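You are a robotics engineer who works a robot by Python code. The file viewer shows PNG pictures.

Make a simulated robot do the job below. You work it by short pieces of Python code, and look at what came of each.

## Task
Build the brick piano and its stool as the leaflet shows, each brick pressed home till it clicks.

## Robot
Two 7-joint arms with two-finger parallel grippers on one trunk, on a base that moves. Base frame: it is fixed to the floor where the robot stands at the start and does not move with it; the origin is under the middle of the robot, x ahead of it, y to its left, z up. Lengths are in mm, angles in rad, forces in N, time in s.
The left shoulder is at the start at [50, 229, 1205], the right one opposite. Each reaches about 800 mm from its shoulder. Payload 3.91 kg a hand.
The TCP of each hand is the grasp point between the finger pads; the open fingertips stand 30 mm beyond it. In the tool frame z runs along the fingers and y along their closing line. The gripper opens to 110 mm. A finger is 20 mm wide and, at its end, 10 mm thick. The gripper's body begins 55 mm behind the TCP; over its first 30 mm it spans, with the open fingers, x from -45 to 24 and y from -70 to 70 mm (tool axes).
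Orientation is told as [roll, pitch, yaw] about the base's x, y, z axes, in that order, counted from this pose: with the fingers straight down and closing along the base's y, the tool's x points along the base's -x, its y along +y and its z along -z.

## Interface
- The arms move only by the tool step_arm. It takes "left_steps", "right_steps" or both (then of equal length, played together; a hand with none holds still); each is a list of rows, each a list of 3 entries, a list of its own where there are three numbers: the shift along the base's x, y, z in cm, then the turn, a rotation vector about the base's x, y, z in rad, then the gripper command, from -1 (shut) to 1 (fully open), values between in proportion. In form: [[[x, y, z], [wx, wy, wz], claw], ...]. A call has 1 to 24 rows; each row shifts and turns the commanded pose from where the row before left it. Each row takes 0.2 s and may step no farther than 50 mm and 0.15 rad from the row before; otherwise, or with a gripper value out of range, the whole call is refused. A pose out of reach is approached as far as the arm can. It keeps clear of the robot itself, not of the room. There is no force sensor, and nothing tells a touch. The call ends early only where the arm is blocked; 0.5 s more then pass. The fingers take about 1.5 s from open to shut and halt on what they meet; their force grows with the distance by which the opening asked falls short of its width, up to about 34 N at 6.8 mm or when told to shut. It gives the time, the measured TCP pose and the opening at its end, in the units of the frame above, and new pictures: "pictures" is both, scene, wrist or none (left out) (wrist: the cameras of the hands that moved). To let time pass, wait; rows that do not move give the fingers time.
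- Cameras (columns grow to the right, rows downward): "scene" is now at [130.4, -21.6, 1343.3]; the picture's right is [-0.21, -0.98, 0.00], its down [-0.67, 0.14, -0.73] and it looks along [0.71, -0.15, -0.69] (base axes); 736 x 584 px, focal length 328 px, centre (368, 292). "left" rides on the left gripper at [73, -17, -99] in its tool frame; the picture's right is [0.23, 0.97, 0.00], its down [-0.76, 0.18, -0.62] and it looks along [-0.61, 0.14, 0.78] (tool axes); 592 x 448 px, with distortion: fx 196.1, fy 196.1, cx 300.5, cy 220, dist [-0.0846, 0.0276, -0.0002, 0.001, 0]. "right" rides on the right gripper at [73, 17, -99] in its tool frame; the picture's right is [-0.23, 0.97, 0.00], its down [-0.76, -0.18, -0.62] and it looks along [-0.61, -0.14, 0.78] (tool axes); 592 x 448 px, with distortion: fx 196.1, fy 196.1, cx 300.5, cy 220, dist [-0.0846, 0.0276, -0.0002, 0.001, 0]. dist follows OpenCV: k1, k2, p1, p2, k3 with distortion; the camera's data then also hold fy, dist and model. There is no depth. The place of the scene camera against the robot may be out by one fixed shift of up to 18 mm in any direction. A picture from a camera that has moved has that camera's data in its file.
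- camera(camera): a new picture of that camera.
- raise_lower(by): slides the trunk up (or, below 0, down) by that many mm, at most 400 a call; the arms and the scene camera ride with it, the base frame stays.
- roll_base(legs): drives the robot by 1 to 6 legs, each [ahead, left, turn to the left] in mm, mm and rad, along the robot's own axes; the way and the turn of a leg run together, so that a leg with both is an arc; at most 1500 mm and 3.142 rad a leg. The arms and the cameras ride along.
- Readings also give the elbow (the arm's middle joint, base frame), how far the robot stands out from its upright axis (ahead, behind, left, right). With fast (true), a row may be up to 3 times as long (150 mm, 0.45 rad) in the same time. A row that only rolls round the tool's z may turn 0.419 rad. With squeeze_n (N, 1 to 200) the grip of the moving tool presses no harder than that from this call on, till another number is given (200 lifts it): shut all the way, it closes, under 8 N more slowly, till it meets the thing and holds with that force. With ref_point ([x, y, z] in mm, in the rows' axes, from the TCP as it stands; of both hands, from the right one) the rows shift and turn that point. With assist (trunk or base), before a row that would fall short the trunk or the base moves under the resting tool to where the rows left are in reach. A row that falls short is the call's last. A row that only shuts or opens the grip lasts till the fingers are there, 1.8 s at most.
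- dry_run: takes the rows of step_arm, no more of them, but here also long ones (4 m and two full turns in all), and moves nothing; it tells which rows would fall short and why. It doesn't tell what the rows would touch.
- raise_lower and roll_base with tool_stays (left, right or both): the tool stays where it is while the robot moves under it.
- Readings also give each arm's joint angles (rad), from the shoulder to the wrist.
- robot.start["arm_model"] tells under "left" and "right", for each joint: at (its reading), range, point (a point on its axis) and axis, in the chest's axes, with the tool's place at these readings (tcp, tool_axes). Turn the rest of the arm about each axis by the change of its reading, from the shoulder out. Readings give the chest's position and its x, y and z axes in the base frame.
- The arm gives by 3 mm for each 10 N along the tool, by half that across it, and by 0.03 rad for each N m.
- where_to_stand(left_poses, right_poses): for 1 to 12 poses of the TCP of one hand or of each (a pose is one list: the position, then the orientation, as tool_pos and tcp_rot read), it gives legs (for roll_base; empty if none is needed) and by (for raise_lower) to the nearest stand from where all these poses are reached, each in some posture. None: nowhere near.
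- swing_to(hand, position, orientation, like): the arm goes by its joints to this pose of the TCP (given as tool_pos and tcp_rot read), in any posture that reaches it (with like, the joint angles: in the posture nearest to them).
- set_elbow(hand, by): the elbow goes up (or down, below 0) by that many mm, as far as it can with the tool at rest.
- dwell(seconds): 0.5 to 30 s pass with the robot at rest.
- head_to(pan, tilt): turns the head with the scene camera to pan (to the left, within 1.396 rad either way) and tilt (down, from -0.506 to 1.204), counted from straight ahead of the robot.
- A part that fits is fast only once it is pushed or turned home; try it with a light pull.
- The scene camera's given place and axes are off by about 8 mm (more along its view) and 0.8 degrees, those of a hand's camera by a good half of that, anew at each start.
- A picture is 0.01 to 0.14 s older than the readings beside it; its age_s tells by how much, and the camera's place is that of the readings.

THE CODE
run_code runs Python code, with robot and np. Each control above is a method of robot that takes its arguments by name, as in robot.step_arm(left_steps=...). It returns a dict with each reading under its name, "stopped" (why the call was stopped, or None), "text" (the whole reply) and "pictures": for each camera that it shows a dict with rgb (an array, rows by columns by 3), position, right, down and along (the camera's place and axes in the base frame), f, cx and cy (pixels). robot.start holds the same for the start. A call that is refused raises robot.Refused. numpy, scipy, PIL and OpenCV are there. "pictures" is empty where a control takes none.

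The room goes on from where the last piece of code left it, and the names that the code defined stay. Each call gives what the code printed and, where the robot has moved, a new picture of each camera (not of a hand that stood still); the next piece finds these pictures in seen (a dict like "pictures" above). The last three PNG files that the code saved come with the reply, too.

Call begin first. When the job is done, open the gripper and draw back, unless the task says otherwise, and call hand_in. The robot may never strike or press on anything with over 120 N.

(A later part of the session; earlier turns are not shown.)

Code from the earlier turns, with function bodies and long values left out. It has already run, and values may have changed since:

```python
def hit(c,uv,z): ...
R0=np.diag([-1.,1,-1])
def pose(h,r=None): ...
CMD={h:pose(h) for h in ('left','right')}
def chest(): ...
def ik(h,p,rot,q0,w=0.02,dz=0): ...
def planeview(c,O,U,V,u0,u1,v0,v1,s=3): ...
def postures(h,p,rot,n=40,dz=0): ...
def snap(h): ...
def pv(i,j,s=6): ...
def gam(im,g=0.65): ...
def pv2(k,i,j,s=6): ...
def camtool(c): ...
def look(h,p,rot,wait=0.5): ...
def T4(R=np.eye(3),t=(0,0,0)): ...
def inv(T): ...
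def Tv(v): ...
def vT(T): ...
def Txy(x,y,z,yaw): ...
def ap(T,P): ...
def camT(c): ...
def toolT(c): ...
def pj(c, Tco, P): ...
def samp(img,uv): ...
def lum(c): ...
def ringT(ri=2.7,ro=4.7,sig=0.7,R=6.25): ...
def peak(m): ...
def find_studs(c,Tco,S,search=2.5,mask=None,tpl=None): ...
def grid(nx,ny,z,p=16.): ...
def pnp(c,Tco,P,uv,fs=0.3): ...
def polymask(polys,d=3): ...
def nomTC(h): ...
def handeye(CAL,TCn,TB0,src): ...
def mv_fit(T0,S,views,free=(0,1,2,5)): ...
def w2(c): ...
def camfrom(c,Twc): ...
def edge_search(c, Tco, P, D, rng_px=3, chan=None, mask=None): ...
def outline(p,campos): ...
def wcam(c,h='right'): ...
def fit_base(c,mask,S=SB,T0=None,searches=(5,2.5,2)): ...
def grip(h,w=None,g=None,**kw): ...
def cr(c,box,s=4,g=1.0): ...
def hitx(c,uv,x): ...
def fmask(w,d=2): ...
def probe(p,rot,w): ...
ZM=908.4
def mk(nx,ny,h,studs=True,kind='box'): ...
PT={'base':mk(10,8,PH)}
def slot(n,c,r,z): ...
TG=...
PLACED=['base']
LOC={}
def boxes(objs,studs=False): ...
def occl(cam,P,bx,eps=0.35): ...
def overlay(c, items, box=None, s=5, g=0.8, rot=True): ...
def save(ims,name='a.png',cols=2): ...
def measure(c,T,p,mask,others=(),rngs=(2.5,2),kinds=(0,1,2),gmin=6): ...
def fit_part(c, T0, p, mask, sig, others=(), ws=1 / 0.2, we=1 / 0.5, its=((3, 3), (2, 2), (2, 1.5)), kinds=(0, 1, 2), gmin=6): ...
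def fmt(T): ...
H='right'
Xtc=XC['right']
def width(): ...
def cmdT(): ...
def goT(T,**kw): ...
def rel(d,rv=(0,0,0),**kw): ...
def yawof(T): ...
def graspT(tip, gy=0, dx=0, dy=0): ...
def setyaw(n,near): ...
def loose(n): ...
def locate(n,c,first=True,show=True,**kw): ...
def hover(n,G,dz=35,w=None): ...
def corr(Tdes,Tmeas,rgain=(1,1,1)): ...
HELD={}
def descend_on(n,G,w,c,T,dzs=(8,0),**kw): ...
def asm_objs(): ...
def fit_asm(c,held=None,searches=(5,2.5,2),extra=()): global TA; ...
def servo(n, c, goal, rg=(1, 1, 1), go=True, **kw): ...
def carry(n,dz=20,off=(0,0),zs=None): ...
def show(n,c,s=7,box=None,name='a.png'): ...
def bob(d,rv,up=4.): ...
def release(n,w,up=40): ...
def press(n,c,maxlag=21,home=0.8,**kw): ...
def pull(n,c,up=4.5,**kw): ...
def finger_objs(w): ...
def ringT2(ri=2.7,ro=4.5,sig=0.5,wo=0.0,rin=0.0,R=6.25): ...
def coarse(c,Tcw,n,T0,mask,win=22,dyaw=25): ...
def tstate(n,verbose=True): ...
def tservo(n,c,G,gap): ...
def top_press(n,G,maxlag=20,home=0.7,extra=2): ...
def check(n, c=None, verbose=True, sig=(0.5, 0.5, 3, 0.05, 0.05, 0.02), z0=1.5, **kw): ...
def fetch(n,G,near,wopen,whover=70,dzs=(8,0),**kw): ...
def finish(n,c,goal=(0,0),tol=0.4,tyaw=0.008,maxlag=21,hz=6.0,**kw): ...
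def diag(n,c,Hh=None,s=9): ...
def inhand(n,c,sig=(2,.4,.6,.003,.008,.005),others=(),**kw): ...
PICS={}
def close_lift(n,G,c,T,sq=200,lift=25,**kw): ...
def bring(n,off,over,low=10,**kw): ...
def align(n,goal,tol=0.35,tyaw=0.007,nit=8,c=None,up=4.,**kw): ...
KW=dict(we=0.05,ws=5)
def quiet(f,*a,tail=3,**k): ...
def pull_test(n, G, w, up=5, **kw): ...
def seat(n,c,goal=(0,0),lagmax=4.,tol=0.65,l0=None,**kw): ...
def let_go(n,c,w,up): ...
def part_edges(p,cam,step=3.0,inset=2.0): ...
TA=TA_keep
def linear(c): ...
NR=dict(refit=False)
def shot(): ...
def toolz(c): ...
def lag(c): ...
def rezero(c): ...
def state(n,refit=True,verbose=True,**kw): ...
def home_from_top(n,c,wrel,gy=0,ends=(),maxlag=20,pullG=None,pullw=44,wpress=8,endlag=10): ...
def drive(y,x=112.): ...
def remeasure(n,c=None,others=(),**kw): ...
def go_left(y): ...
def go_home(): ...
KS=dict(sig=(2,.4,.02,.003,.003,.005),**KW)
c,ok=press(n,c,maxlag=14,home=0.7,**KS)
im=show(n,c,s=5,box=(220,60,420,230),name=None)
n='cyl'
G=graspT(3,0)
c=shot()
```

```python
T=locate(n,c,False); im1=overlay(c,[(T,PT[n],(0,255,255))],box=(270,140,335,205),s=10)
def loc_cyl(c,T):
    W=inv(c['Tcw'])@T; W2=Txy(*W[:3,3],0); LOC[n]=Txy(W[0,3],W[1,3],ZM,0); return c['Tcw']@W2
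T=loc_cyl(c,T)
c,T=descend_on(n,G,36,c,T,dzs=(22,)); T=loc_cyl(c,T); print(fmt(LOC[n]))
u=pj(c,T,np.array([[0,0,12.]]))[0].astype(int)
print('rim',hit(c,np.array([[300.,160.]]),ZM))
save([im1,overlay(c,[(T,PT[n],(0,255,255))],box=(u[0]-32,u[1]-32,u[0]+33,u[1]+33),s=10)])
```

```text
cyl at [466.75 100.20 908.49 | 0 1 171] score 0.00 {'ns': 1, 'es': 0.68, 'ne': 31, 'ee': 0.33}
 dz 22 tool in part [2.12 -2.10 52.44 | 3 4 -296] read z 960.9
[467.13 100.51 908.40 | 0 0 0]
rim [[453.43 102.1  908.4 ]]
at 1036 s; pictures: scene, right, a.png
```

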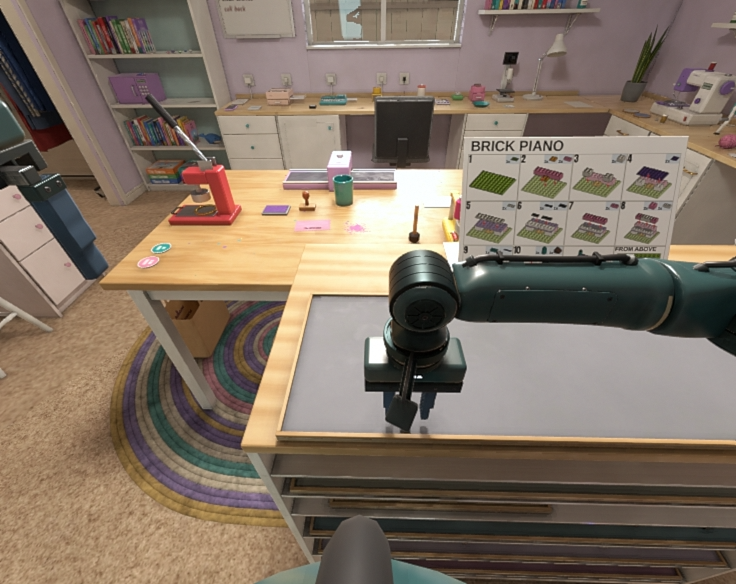

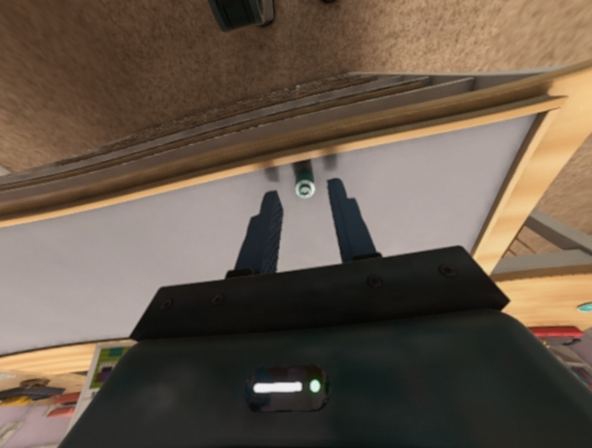

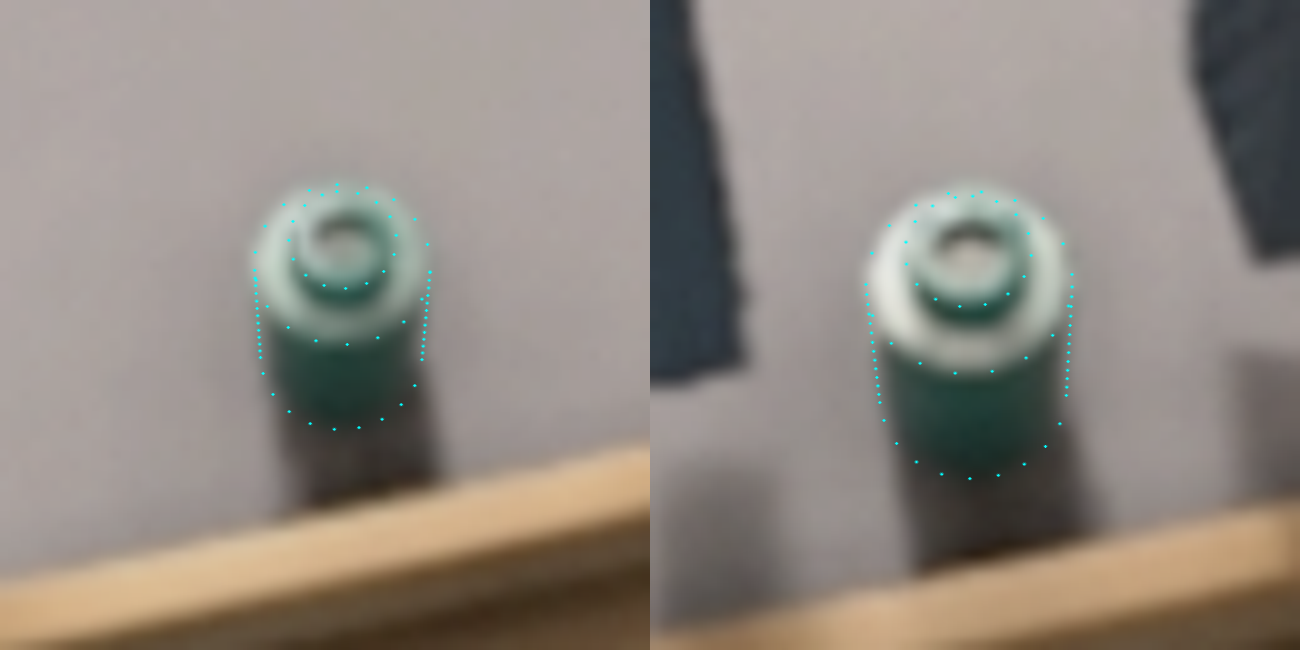

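```python
def cyl_loc(c,**kw):
    T,inf=fit_part(c,c['Tcw']@LOC[n],PT[n],c['mask'],[3,3,.3,.002,.002,.001],**kw)
    W=inv(c['Tcw'])@T; LOC[n]=Txy(W[0,3],W[1,3],ZM,0); print('cyl',fmt(W),inf); return T
T=cyl_loc(c)
for dz in (10,3,0):
    W=inv(c['Tcw'])@T; D=Txy(*W[:3,3],0)@G; D[2,3]+=dz
    d,rv=corr(D,c['Tw']); rel(d,rv,step=10,g=32/55-1)
    c=shot(); T=cyl_loc(c); print(' tool in part',fmt(inv(T)@inv(Xtc)@inv(T4(R0))),'read z %.1f'%c['Tw'][2,3])
u=pj(c,T,np.array([[0,0,12.]]))[0].astype(int); BX=(u[0]-40,u[1]-35,u[0]+40,u[1]+35)
save([overlay(c,[(T,PT[n],(0,255,255))],box=BX,s=10)])
```

```text
cyl [467.55 100.28 908.29 | 0 0 -0] {'ns': 1, 'es': 0.28, 'ne': 32, 'ee': 0.41}
cyl [467.38 101.14 908.27 | 0 0 0] {'ns': 1, 'es': 0.23, 'ne': 30, 'ee': 0.36}
 tool in part [-0.95 1.60 43.27 | 1 4 1] read z 951.5
cyl [467.23 99.87 908.28 | 0 0 0] {'ns': 1, 'es': 0.13, 'ne': 29, 'ee': 0.47}
 tool in part [-0.57 -0.68 36.74 | 1 -6 1] read z 945.0
cyl [467.45 99.23 908.26 | 0 0 -0] {'ns': 1, 'es': 0.12, 'ne': 30, 'ee': 0.49}
 tool in part [-0.40 -1.02 32.34 | 2 -5 -1] read z 940.6
at 1038 s; pictures: scene, right, a.png
```

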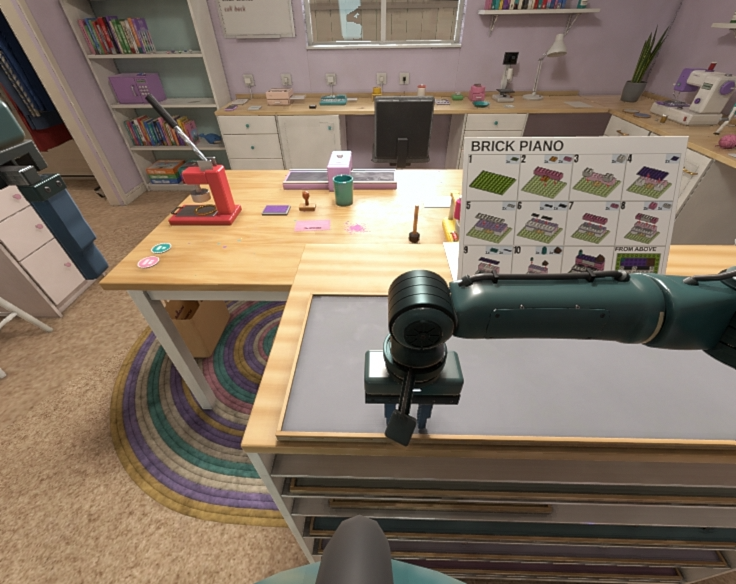

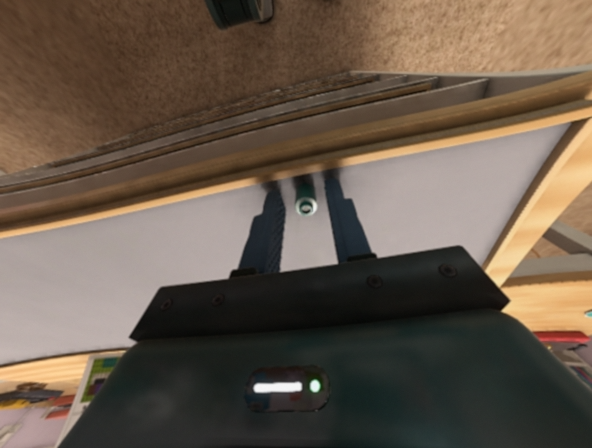

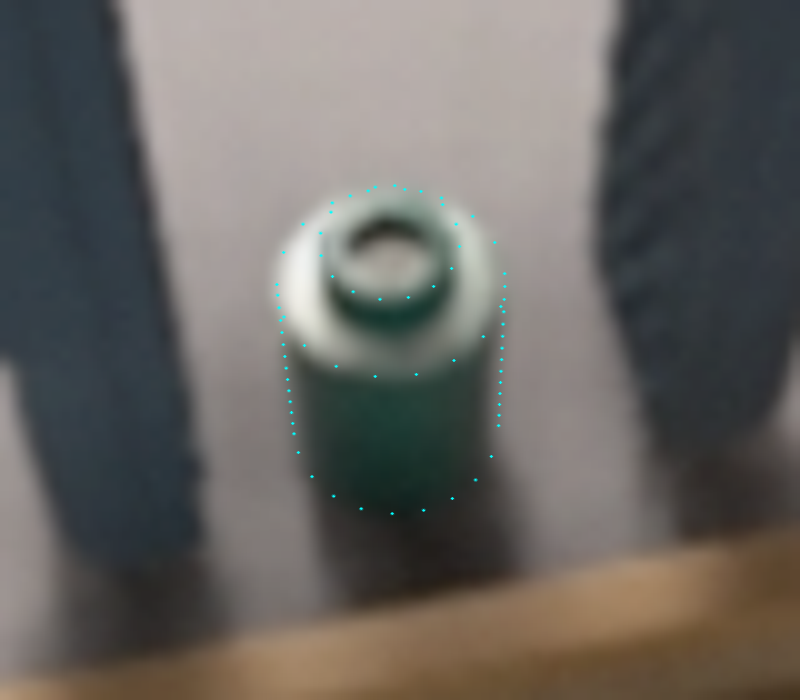

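```python
rel([0.2,0.8,0],g=22/55-1); c=shot(); T=cyl_loc(c); P=inv(T)@inv(Xtc); print(' tool in part',fmt(P@inv(T4(R0))),'read z %.1f'%c['Tw'][2,3])
grip(H,g=-1); print(width())
c1=shot(); zt=c1['Tw'][2,3]-ZM; print('z',zt)
HELD[n]=inv(Txy(P[0,3],0.0,0.5*(zt+P[2,3]),0)@T4(R0))
KC=dict(sig=(2,.5,.02,.003,.003,.001))
Hh,inf=inhand(n,c1,**KC); print(fmt(inv(Hh)@inv(T4(R0))),inf); im1=overlay(c1,[(inv(Xtc)@Hh,PT[n],(0,255,255))],box=BX,s=8)
rel([0,0,30],step=8); c2=shot(); PICS[n]=(c,c1,c2)
Hh,inf=inhand(n,c2,**KC); print(fmt(inv(Hh)@inv(T4(R0))),inf,width())
save([im1,overlay(c2,[(inv(Xtc)@Hh,PT[n],(0,255,255))],box=BX,s=8)])
```

```text
cyl [467.20 100.02 908.32 | 0 0 -0] {'ns': 1, 'es': 0.03, 'ne': 23, 'ee': 0.31}
 tool in part [-0.02 0.14 33.34 | 1 3 1] read z 941.7
14.6
z 33.312473185511294
[-0.02 0.54 33.33 | 1 -0 0] {'ns': 1, 'es': 0.02, 'ne': 25, 'ee': 0.65}
[-0.31 0.60 33.33 | 1 1 -0] {'ns': 1, 'es': 0.25, 'ne': 34, 'ee': 0.42} 14.6
at 1040 s; pictures: scene, right, a.png
```

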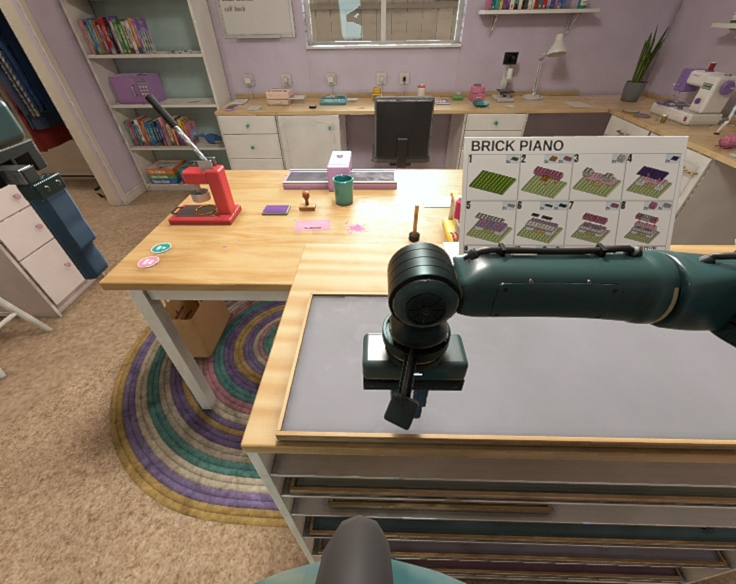

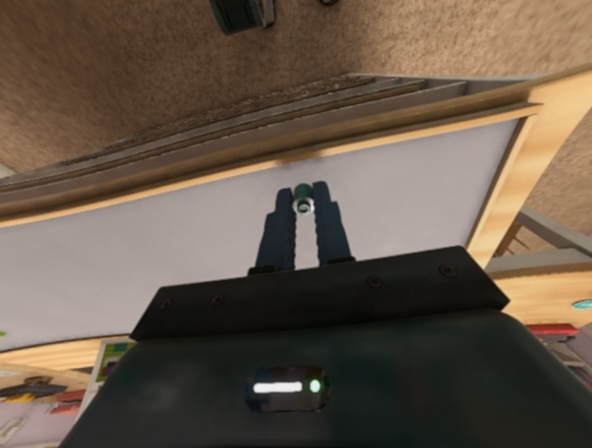

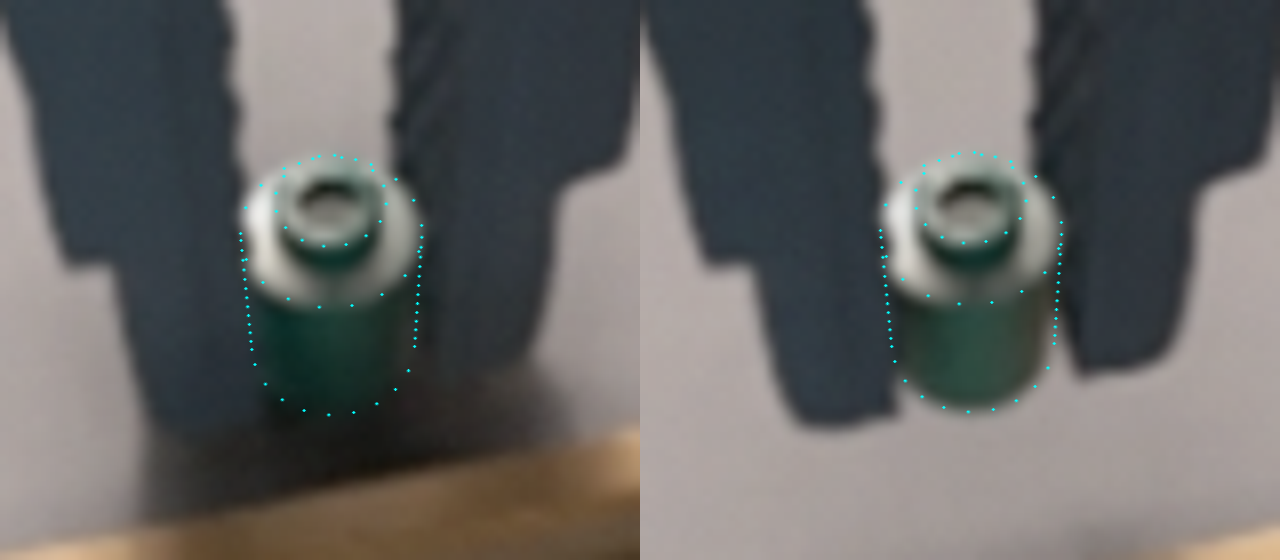

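```python
rel([0,0,-26],step=8); rel([0,0,-4.3],step=2); c=shot(); print('z',c['Tw'][2,3]-ZM,lag(c))
grip(H,24); rel([0,0,3.8],step=2); c=shot(); T=cyl_loc(c); P=inv(T)@inv(Xtc); print(' tool in part',fmt(P@inv(T4(R0))),'read z %.1f'%(c['Tw'][2,3]-ZM))
save([overlay(c,[(T,PT[n],(0,255,255))],box=BX,s=8)])
```

```text
z 32.494661624417745 0.8950638881771056
cyl [466.00 100.26 908.31 | 0 0 0] {'ns': 1, 'es': 0.17, 'ne': 27, 'ee': 0.37}
 tool in part [0.80 0.09 36.75 | 2 4 -0] read z 36.7
at 1044 s; pictures: scene, right, a.png
```

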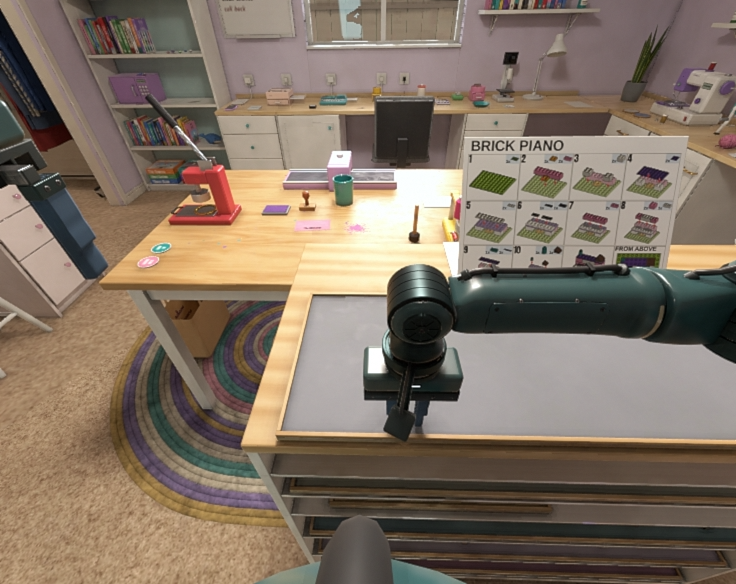

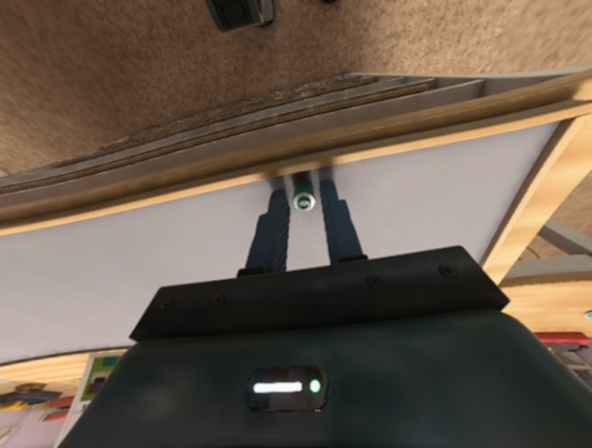

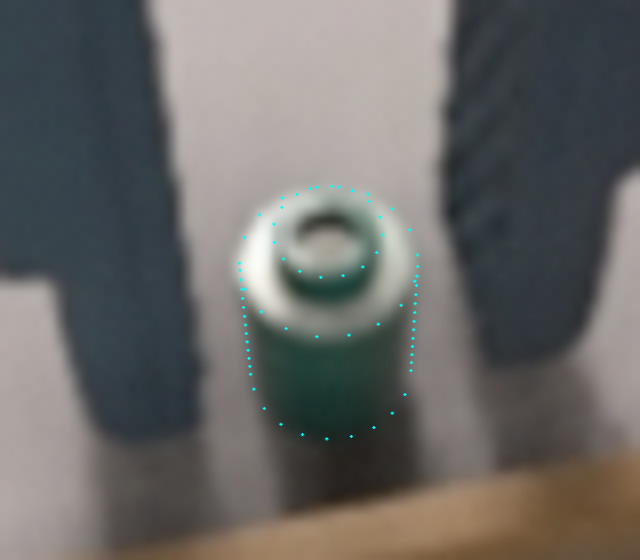

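```python
grip(H,g=-1); print(width())
c1=shot(); zt=c1['Tw'][2,3]-ZM; print('z',zt)
HELD[n]=inv(Txy(P[0,3],0.3,36.5,0)@T4(R0))
Hh,inf=inhand(n,c1,**KC); print(fmt(inv(Hh)@inv(T4(R0))),inf); im1=overlay(c1,[(inv(Xtc)@Hh,PT[n],(0,255,255))],box=BX,s=8)
rel([0,0,40],step=8); c2=shot(); PICS[n]=(c,c1,c2)
for kw in (dict(),dict(ws=.1,we=2),dict(we=.05,ws=5)):
    Hh,inf=inhand(n,c2,**KC,**kw); print(fmt(inv(Hh)@inv(T4(R0))),inf,width())
Hh,inf=inhand(n,c2,sig=(3,.5,2,.003,.003,.001),ws=1,we=2); print('free z',fmt(inv(Hh)@inv(T4(R0))),inf)
save([im1,overlay(c2,[(inv(Xtc)@HELD[n],PT[n],(0,255,255))],box=BX,s=8)])
```

```text
14.1
z 37.65748505289855
[1.40 0.67 36.50 | 1 -0 -0] {'ns': 1, 'es': 0.07, 'ne': 24, 'ee': 0.57}
[1.21 0.53 36.50 | 0 1 0] {'ns': 1, 'es': 0.22, 'ne': 31, 'ee': 0.47} 14.1
[1.10 0.36 36.50 | 1 0 0] {'ns': 1, 'es': 0.43, 'ne': 30, 'ee': 0.46} 14.1
[1.36 0.68 36.50 | -0 0 0] {'ns': 1, 'es': 0.03, 'ne': 32, 'ee': 0.55} 14.1
free z [-0.77 0.71 40.04 | -0 -0 0] {'ns': 1, 'es': 0.42, 'ne': 31, 'ee': 0.25}
at 1046 s; pictures: scene, right, a.png
```

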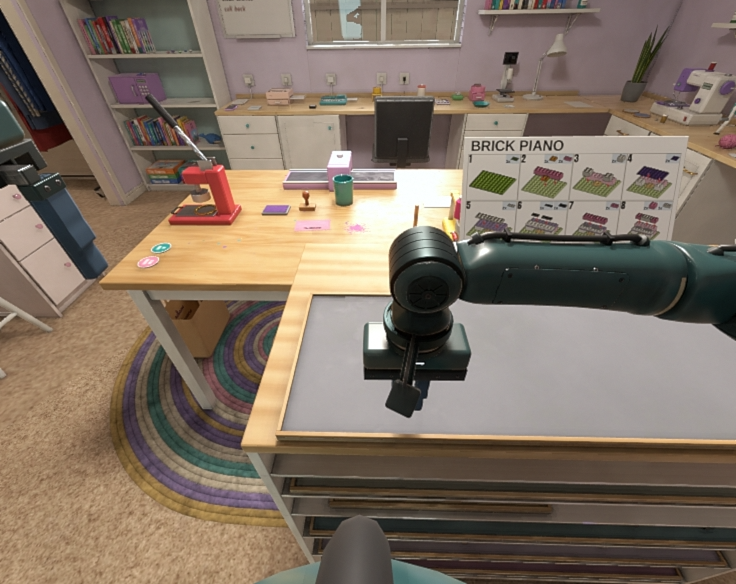

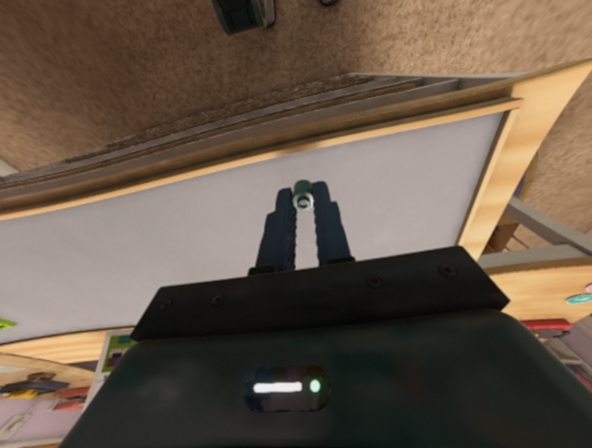

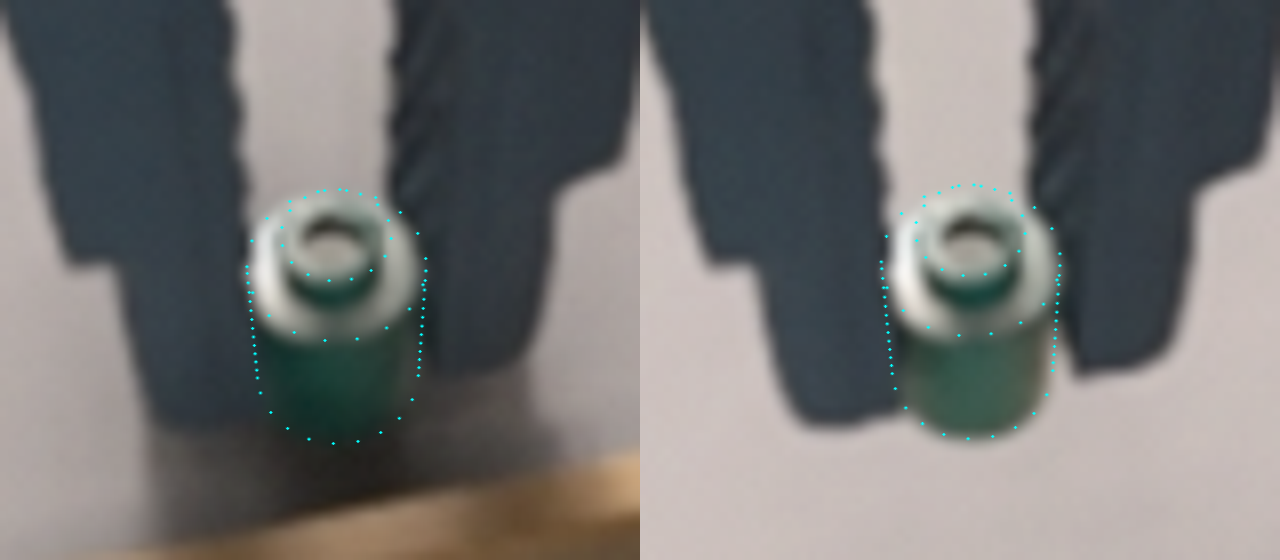

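```python
HELD[n]=inv(Txy(0.8,0.35,37.1,0)@T4(R0))
for kw in (dict(),dict(ws=.1,we=2),dict(we=.05,ws=5)):
    Hh,inf=inhand(n,c2,**KC,**kw); print(fmt(inv(Hh)@inv(T4(R0))),inf)
go_home()
D=TA@TG[n]@Txy(0,0,40,0)@inv(HELD[n]); print(fmt(D@inv(T4(R0))))
U=D.copy(); U[2,3]=max(1080,D[2,3]); rel([0,0,U[2,3]-CMD[H][0][2]]); goT(U,step=30); goT(D,step=15)
c=state(n,**KC); c3=c
save([overlay(c,[(inv(Xtc)@HELD[n],PT[n],(0,255,255))],box=BX,s=8),show(n,c,s=3,box=(200,10,420,230),name=None)[:560]])
```

```text
[0.85 0.59 37.10 | -0 0 0] {'ns': 1, 'es': 0.25, 'ne': 31, 'ee': 0.48}
[0.80 0.41 37.10 | 1 0 0] {'ns': 1, 'es': 0.38, 'ne': 30, 'ee': 0.37}
[0.97 0.73 37.10 | -0 0 0] {'ns': 1, 'es': 0.03, 'ne': 33, 'ee': 0.54}
base at [114.4, -240.4, 0.017]
[633.45 -661.66 1062.30 | 0 0 -109]
E [-0.07 -0.50 40.11 | -1 -7 -3] | hand [0.83 0.40 37.10 | 1 1 0] | lag 0.1 | asm 37 0.15 [581.13 -616.86 907.61 | 1 1 -105] (1, 0.73, 30, 0.52)
at 1057 s; pictures: scene, right, left, a.png
```

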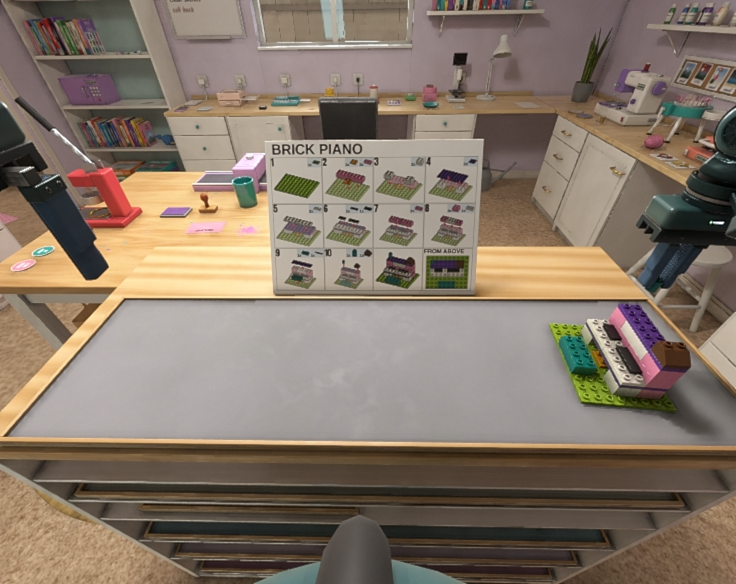

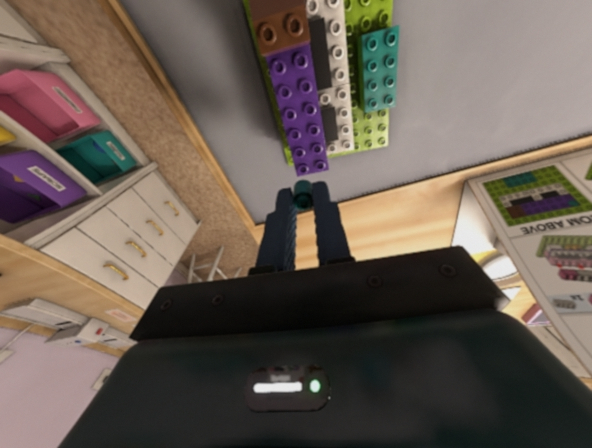

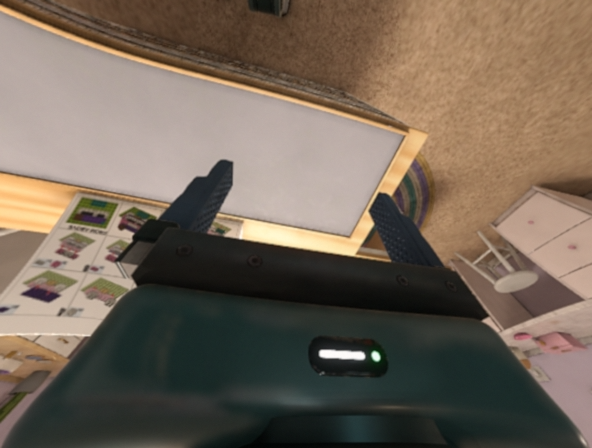

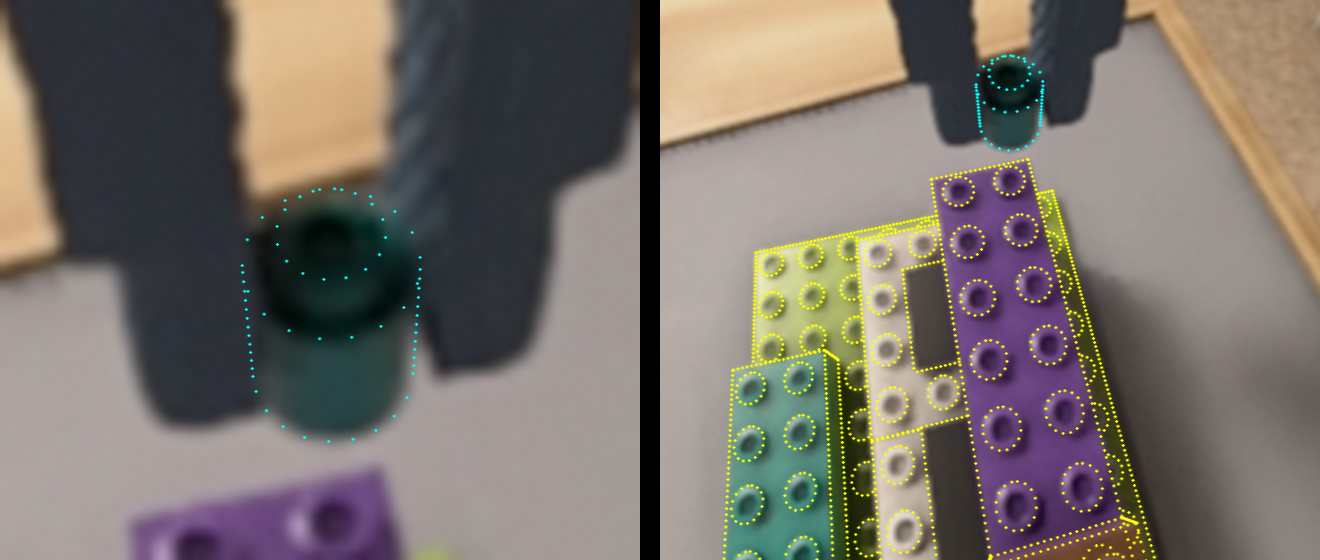

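```python
c=state(n,**NR); servo(n,c,(0,0,12)); c=state(n,**NR); rezero(c)
c,ok=align(n,(0,0,6.5),tol=0.35,tyaw=0.03,up=0,nit=10,c=c,**NR); print(ok)
im1=show(n,c,s=8,box=BX,name=None)
if ok: c=seat(n,c,(0,0),lagmax=1.9,**NR)
save([im1,show(n,c,s=8,box=BX,name=None)])
```

```text
E [-0.06 -0.43 40.11 | -1 -6 -3] | hand [0.80 0.35 37.10 | 0 0 0] | lag 0.1 | asm 37 0.15 [581.13 -616.86 907.61 | 1 1 -105] None
E [0.67 1.05 11.99 | -1 2 -4] | hand [0.80 0.35 37.10 | 0 0 0] | lag 0.1 | asm 33 0.14 [581.11 -615.62 908.13 | 2 2 -104] None
E [0.73 0.00 7.83 | -1 3 -3] | hand [0.80 0.35 37.10 | 0 0 0] | lag 0.7 | asm 33 0.12 [581.28 -615.85 907.19 | 0 1 -106] None
E [-0.86 -0.11 6.90 | -1 3 -4] | hand [0.80 0.35 37.10 | 0 0 0] | lag 0.7 | asm 33 0.13 [580.64 -616.60 907.37 | -0 1 -103] None
E [0.18 -1.08 7.92 | -1 2 -3] | hand [0.80 0.35 37.10 | 0 0 0] | lag 1.7 | asm 33 0.13 [581.06 -616.13 908.14 | 0 1 -104] None
E [-0.35 -0.65 7.38 | -1 2 -3] | hand [0.80 0.35 37.10 | 0 0 0] | lag 2.2 | asm 33 0.15 [581.09 -616.39 908.04 | 1 -1 -104] None
E [-0.60 0.01 5.15 | -2 3 -5] | hand [0.80 0.35 37.10 | 0 0 0] | lag 0.5 | asm 33 0.14 [581.05 -615.68 908.88 | 1 2 -104] None
E [0.21 1.35 6.05 | -1 3 -3] | hand [0.80 0.35 37.10 | 0 0 0] | lag 0.5 | asm 33 0.11 [580.99 -615.84 908.46 | 1 2 -105] None
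E [0.45 0.52 6.14 | -1 2 -3] | hand [0.80 0.35 37.10 | 0 0 0] | lag 0.6 | asm 33 0.13 [581.24 -616.89 908.32 | -1 0 -106] None
E [-0.38 -0.82 6.14 | -1 2 -4] | hand [0.80 0.35 37.10 | 0 0 0] | lag 0.6 | asm 33 0.12 [580.51 -616.62 908.23 | 1 0 -104] None
E [-0.43 -0.69 6.14 | -1 2 -3] | hand [0.80 0.35 37.10 | 0 0 0] | lag 0.6 | asm 33 0.14 [580.51 -616.65 908.19 | 1 1 -104] None
E [-0.08 0.88 6.10 | -1 3 -4] | hand [0.80 0.35 37.10 | 0 0 0] | lag 0.5 | asm 33 0.16 [580.66 -615.78 907.82 | 2 2 -105] None
False
at 1063 s; pictures: scene, right, a.png
```

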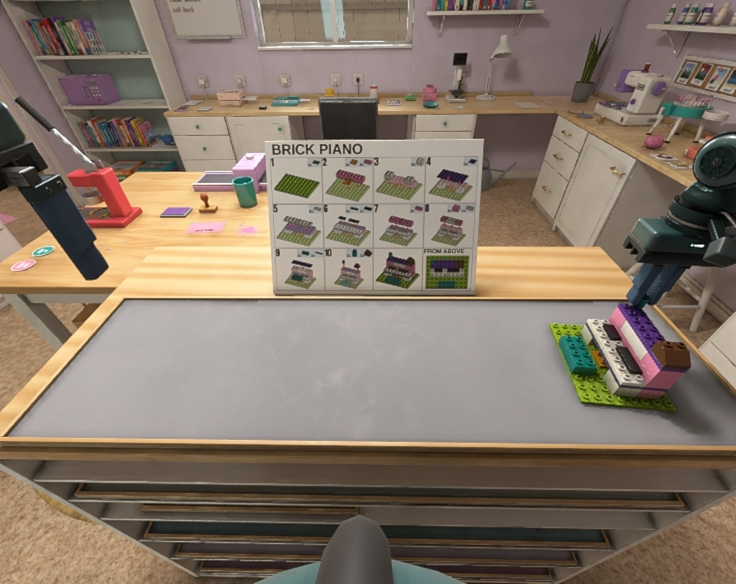

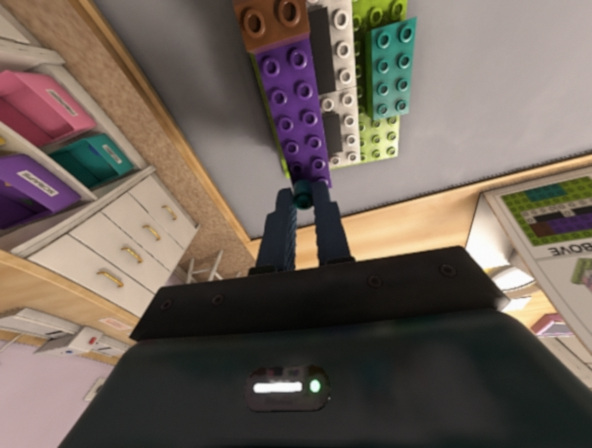

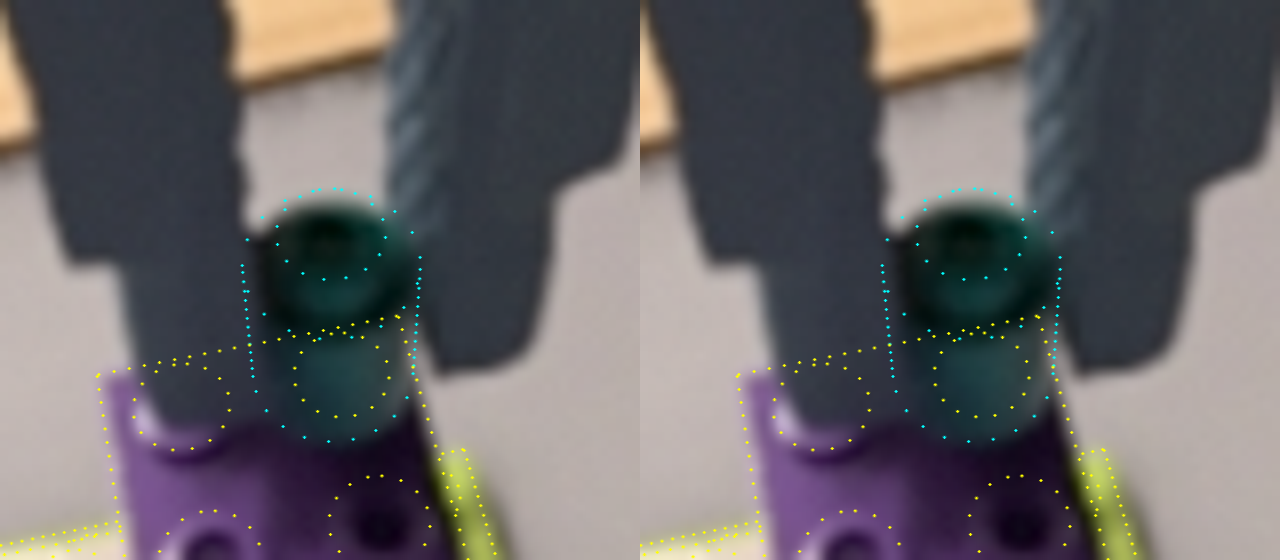

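```python
def creep(n,c,tol=0.4,nit=16,st=0.22,**kw):
    for i in range(nit):
        e=c['E'][:2,3]
        if np.abs(e).max()<tol: return c,True
        e2=np.clip(e*0.5,-st,st)*(np.abs(e)>0.25)
        d=-(inv(c['Tcw'])@c['Ta']@TG[n])[:3,:2]@e2; d[2]=0
        rel(d); c=state(n,verbose=False,**kw); print(c['E'][:3,3].round(2),end=' ')
    return c,False
c,ok=creep(n,c,**NR); print(ok)
if ok: c=seat(n,c,(0,0),lagmax=2.0,**NR)
save([show(n,c,s=8,box=BX,name=None)])
```

```text
[-0.16  0.87  6.  ] [-0.16 -0.07  5.98] True
E [-0.33 0.49 4.97 | -1 3 -5] | hand [0.80 0.35 37.10 | 0 0 0] | lag 0.7 | asm 33 0.18 [581.35 -615.09 908.43 | 2 -1 -103] None
E [0.44 -0.10 4.82 | -1 3 -3] | hand [0.80 0.35 37.10 | 0 0 0] | lag 1.9 | asm 33 0.17 [581.17 -616.14 908.82 | 1 3 -105] None
at 1064 s; pictures: scene, a.png
```

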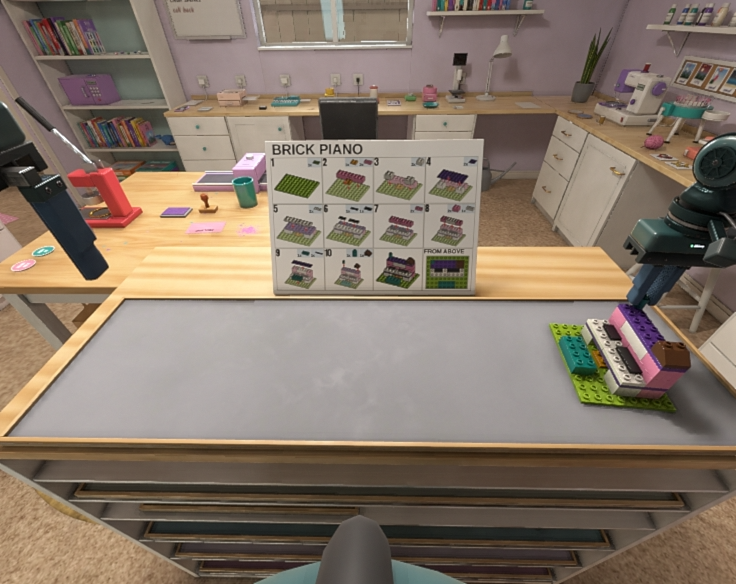

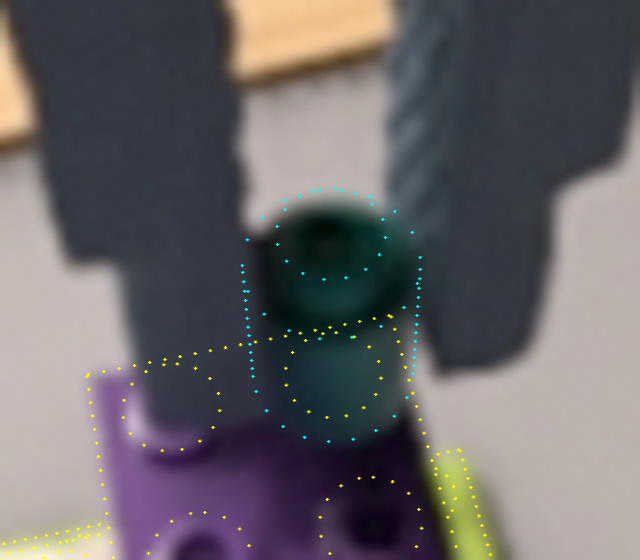

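```python
for k in range(3):
    rel([0,0,-1.1]); c=state(n,**NR)
    if lag(c)>4.3: break
save([show(n,c,s=8,box=BX,name=None)])
```

```text
E [0.37 -0.31 4.66 | -2 4 -5] | hand [0.80 0.35 37.10 | 0 0 0] | lag 2.8 | asm 33 0.14 [581.43 -616.06 908.86 | 2 2 -104] None
E [0.02 -0.36 3.01 | -1 2 -6] | hand [0.80 0.35 37.10 | 0 0 0] | lag 2.3 | asm 33 0.16 [581.06 -615.95 907.82 | 2 1 -102] None
E [-0.00 -0.33 2.36 | -3 1 -8] | hand [0.80 0.35 37.10 | 0 0 0] | lag 2.7 | asm 33 0.18 [581.73 -614.97 908.94 | 1 0 -100] None
at 1066 s; pictures: scene, a.png
```

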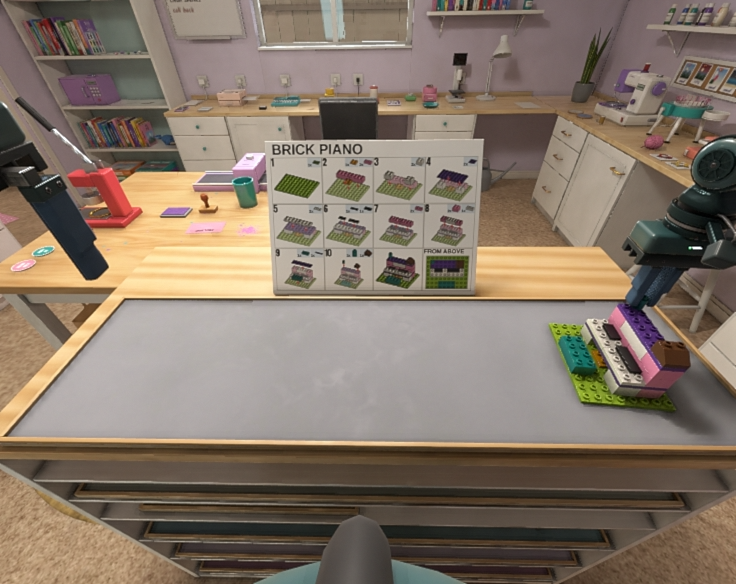

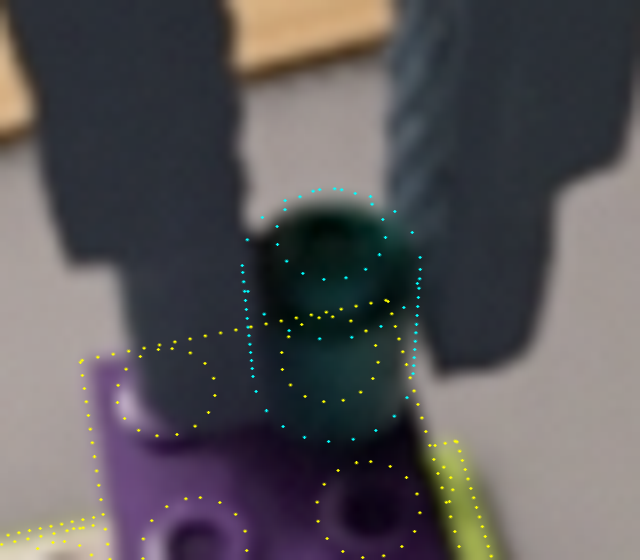

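```python
for k in range(6):
    rel([0,0,-1.2]); c=state(n,**NR)
    if lag(c)>6: break
save([show(n,c,s=8,box=BX,name=None)])
```

```text
E [-0.01 -0.38 0.92 | -2 1 -8] | hand [0.80 0.35 37.10 | 0 0 0] | lag 2.5 | asm 33 0.16 [582.14 -615.98 908.79 | 0 0 -101] None
E [0.00 -0.37 0.84 | -2 0 -8] | hand [0.80 0.35 37.10 | 0 0 0] | lag 3.6 | asm 33 0.15 [582.09 -616.01 908.87 | 0 0 -101] None
E [0.00 -0.38 0.84 | -2 0 -8] | hand [0.80 0.35 37.10 | 0 0 0] | lag 4.8 | asm 33 0.15 [582.10 -616.04 908.88 | 0 0 -101] None
E [0.00 -0.35 0.88 | -2 -3 -9] | hand [0.80 0.35 37.10 | 0 0 0] | lag 6.0 | asm 32 0.16 [581.82 -616.07 908.49 | -0 0 -100] None
at 1067 s; pictures: scene, a.png
```

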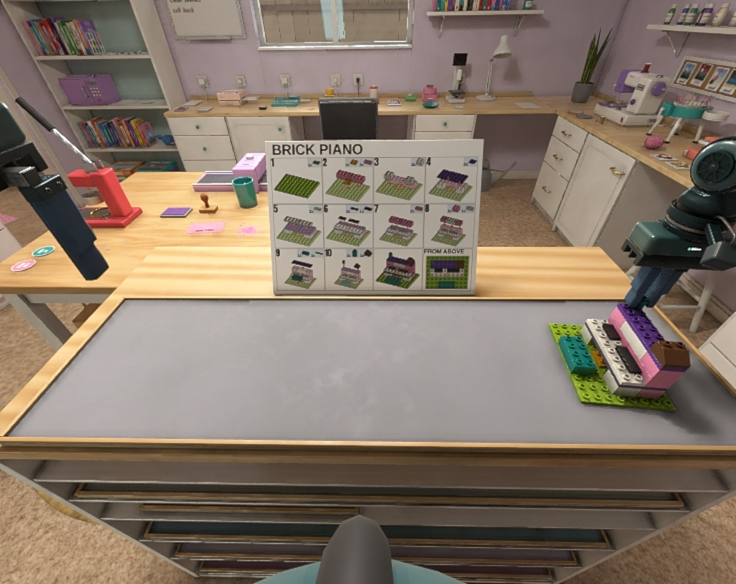

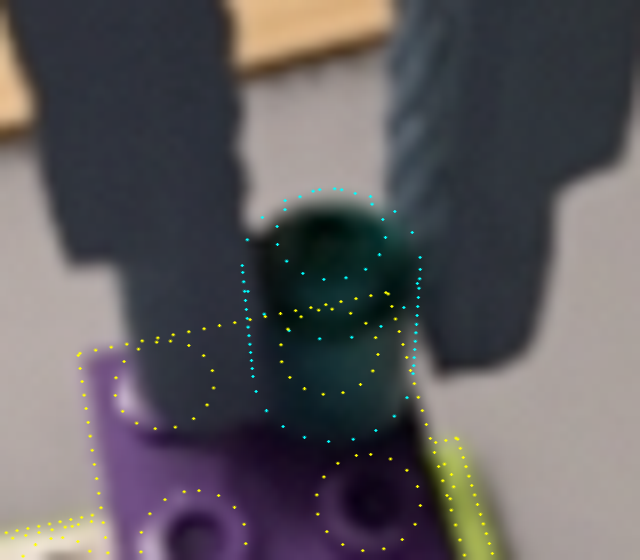

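```python
rel([0,0,4],step=2); c=state(n,**NR)
for k in range(4):
    rel([0,0,0.8]); c=state(n,**NR)
    if lag(c)<-0.9 or c['E'][2,3]>1.4: break
rel([0,0,-3],step=1.5); c=state(n,**NR)
for k in range(5):
    rel([0,0,-1.5]); c=state(n,**NR)
    if lag(c)>6: break
save([show(n,c,s=8,box=BX,name=None)])
```

```text
E [-0.01 -0.36 0.90 | -2 -2 -9] | hand [0.80 0.35 37.10 | 0 0 0] | lag 2.0 | asm 33 0.16 [581.80 -615.99 908.61 | 0 1 -100] None
E [-0.00 -0.36 0.87 | -1 -1 -9] | hand [0.80 0.35 37.10 | 0 0 0] | lag 1.2 | asm 33 0.15 [581.68 -615.54 909.27 | 1 1 -98] None
E [-0.01 -0.37 0.85 | -1 1 -8] | hand [0.80 0.35 37.10 | 0 0 0] | lag 0.4 | asm 33 0.15 [581.66 -615.56 909.24 | 1 0 -98] None
E [-0.01 -0.38 0.80 | -1 3 -8] | hand [0.80 0.35 37.10 | 0 0 0] | lag -0.5 | asm 33 0.16 [581.61 -615.65 908.50 | 1 2 -100] None
E [-0.02 -0.34 1.06 | -1 13 -5] | hand [0.80 0.35 37.10 | 0 0 0] | lag -1.0 | asm 33 0.15 [582.57 -616.75 909.72 | 1 -9 -102] None
E [-0.00 -0.36 0.78 | -2 -0 -5] | hand [0.80 0.35 37.10 | 0 0 0] | lag 1.7 | asm 33 0.13 [580.81 -616.22 908.62 | 1 2 -103] None
E [-0.01 -0.37 0.78 | -1 1 -5] | hand [0.80 0.35 37.10 | 0 0 0] | lag 3.2 | asm 33 0.14 [580.84 -616.24 908.63 | 1 1 -103] None
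E [-0.00 -0.36 0.77 | -1 0 -5] | hand [0.80 0.35 37.10 | 0 0 0] | lag 4.7 | asm 33 0.13 [580.79 -616.25 908.65 | 1 1 -103] None
E [0.01 -0.36 0.76 | -1 -1 -5] | hand [0.80 0.35 37.10 | 0 0 0] | lag 6.2 | asm 33 0.14 [580.81 -616.25 908.69 | 2 2 -102] None
at 1072 s; pictures: scene, a.png
```

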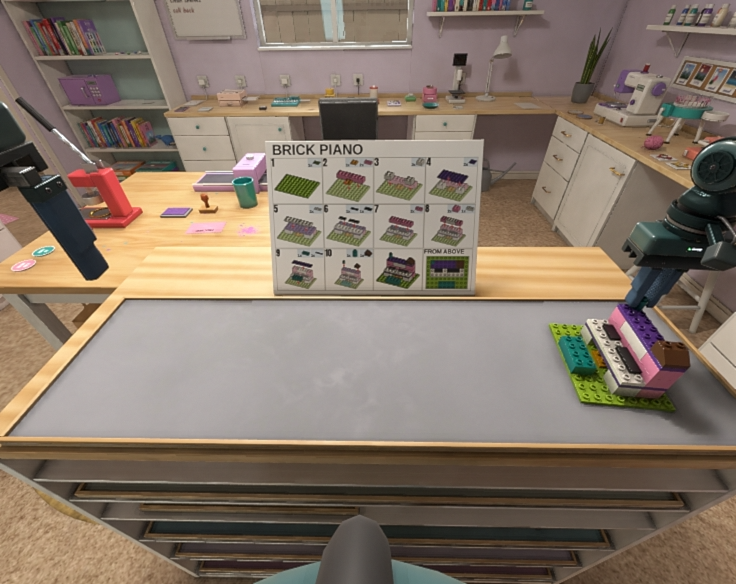

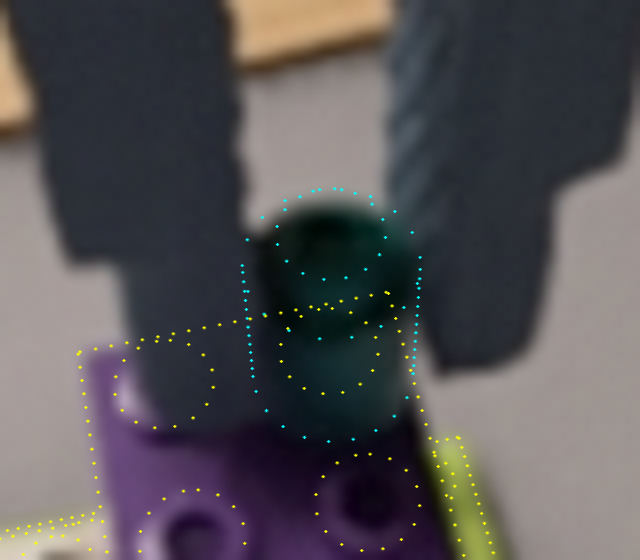

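```python
rel([0,0,4.3],step=2); grip(H,40); rel([0,0,12],step=6); rel([0,0,16],step=10)
c=check(n,z0=0.3,sig=(.2,.2,3,.003,.003,.001)); im1=show(n,c,s=8,box=(262,140,342,210),name=None)
grip(H,0)
c,ok=top_press(n,graspT(0,0),maxlag=6,home=0.3,extra=2); print(ok)
rel([0,0,15],step=8); PLACED.append(n); save(im1)
```

```text
check cyl [0.09 -0.09 -0.66 | 0 1 -0] {'ns': 1, 'es': 0.32, 'ne': 27, 'ee': 0.49} 36 0.15
tool [0.72 0.81 64.31 | -2 -1 -6] gap 10.61 | lag 0.4 | asm 36 0.11 [580.72 -615.19 908.01 | 1 1 -105]
tool [-0.22 -0.38 61.87 | -2 -1 3] gap 8.17 | lag -0.5 | asm 36 0.17 [581.30 -614.81 908.06 | 2 1 -105]
tool [0.63 -0.24 60.16 | -2 -1 3] gap 6.46 | lag 0.5 | asm 36 0.14 [581.73 -616.36 907.61 | 1 0 -104]
tool [0.74 -0.19 57.83 | -2 -1 3] gap 4.13 | lag 1.1 | asm 36 0.14 [581.36 -615.13 908.42 | 1 1 -103]
tool [-0.05 -0.23 53.74 | -1 -1 2] gap 0.04 | lag 0.1 | asm 35 0.14 [581.01 -614.68 907.72 | 2 2 -101]
tool [-0.16 -0.16 53.35 | -2 -4 2] gap -0.35 | lag 2.7 | asm 35 0.13 [580.67 -615.09 907.88 | 3 1 -102]
tool [-0.18 -0.14 53.32 | -2 -4 2] gap -0.38 | lag 4.6 | asm 35 0.14 [580.64 -615.08 907.87 | 3 1 -103]
True
at 1082 s; pictures: scene, right, a.png
```

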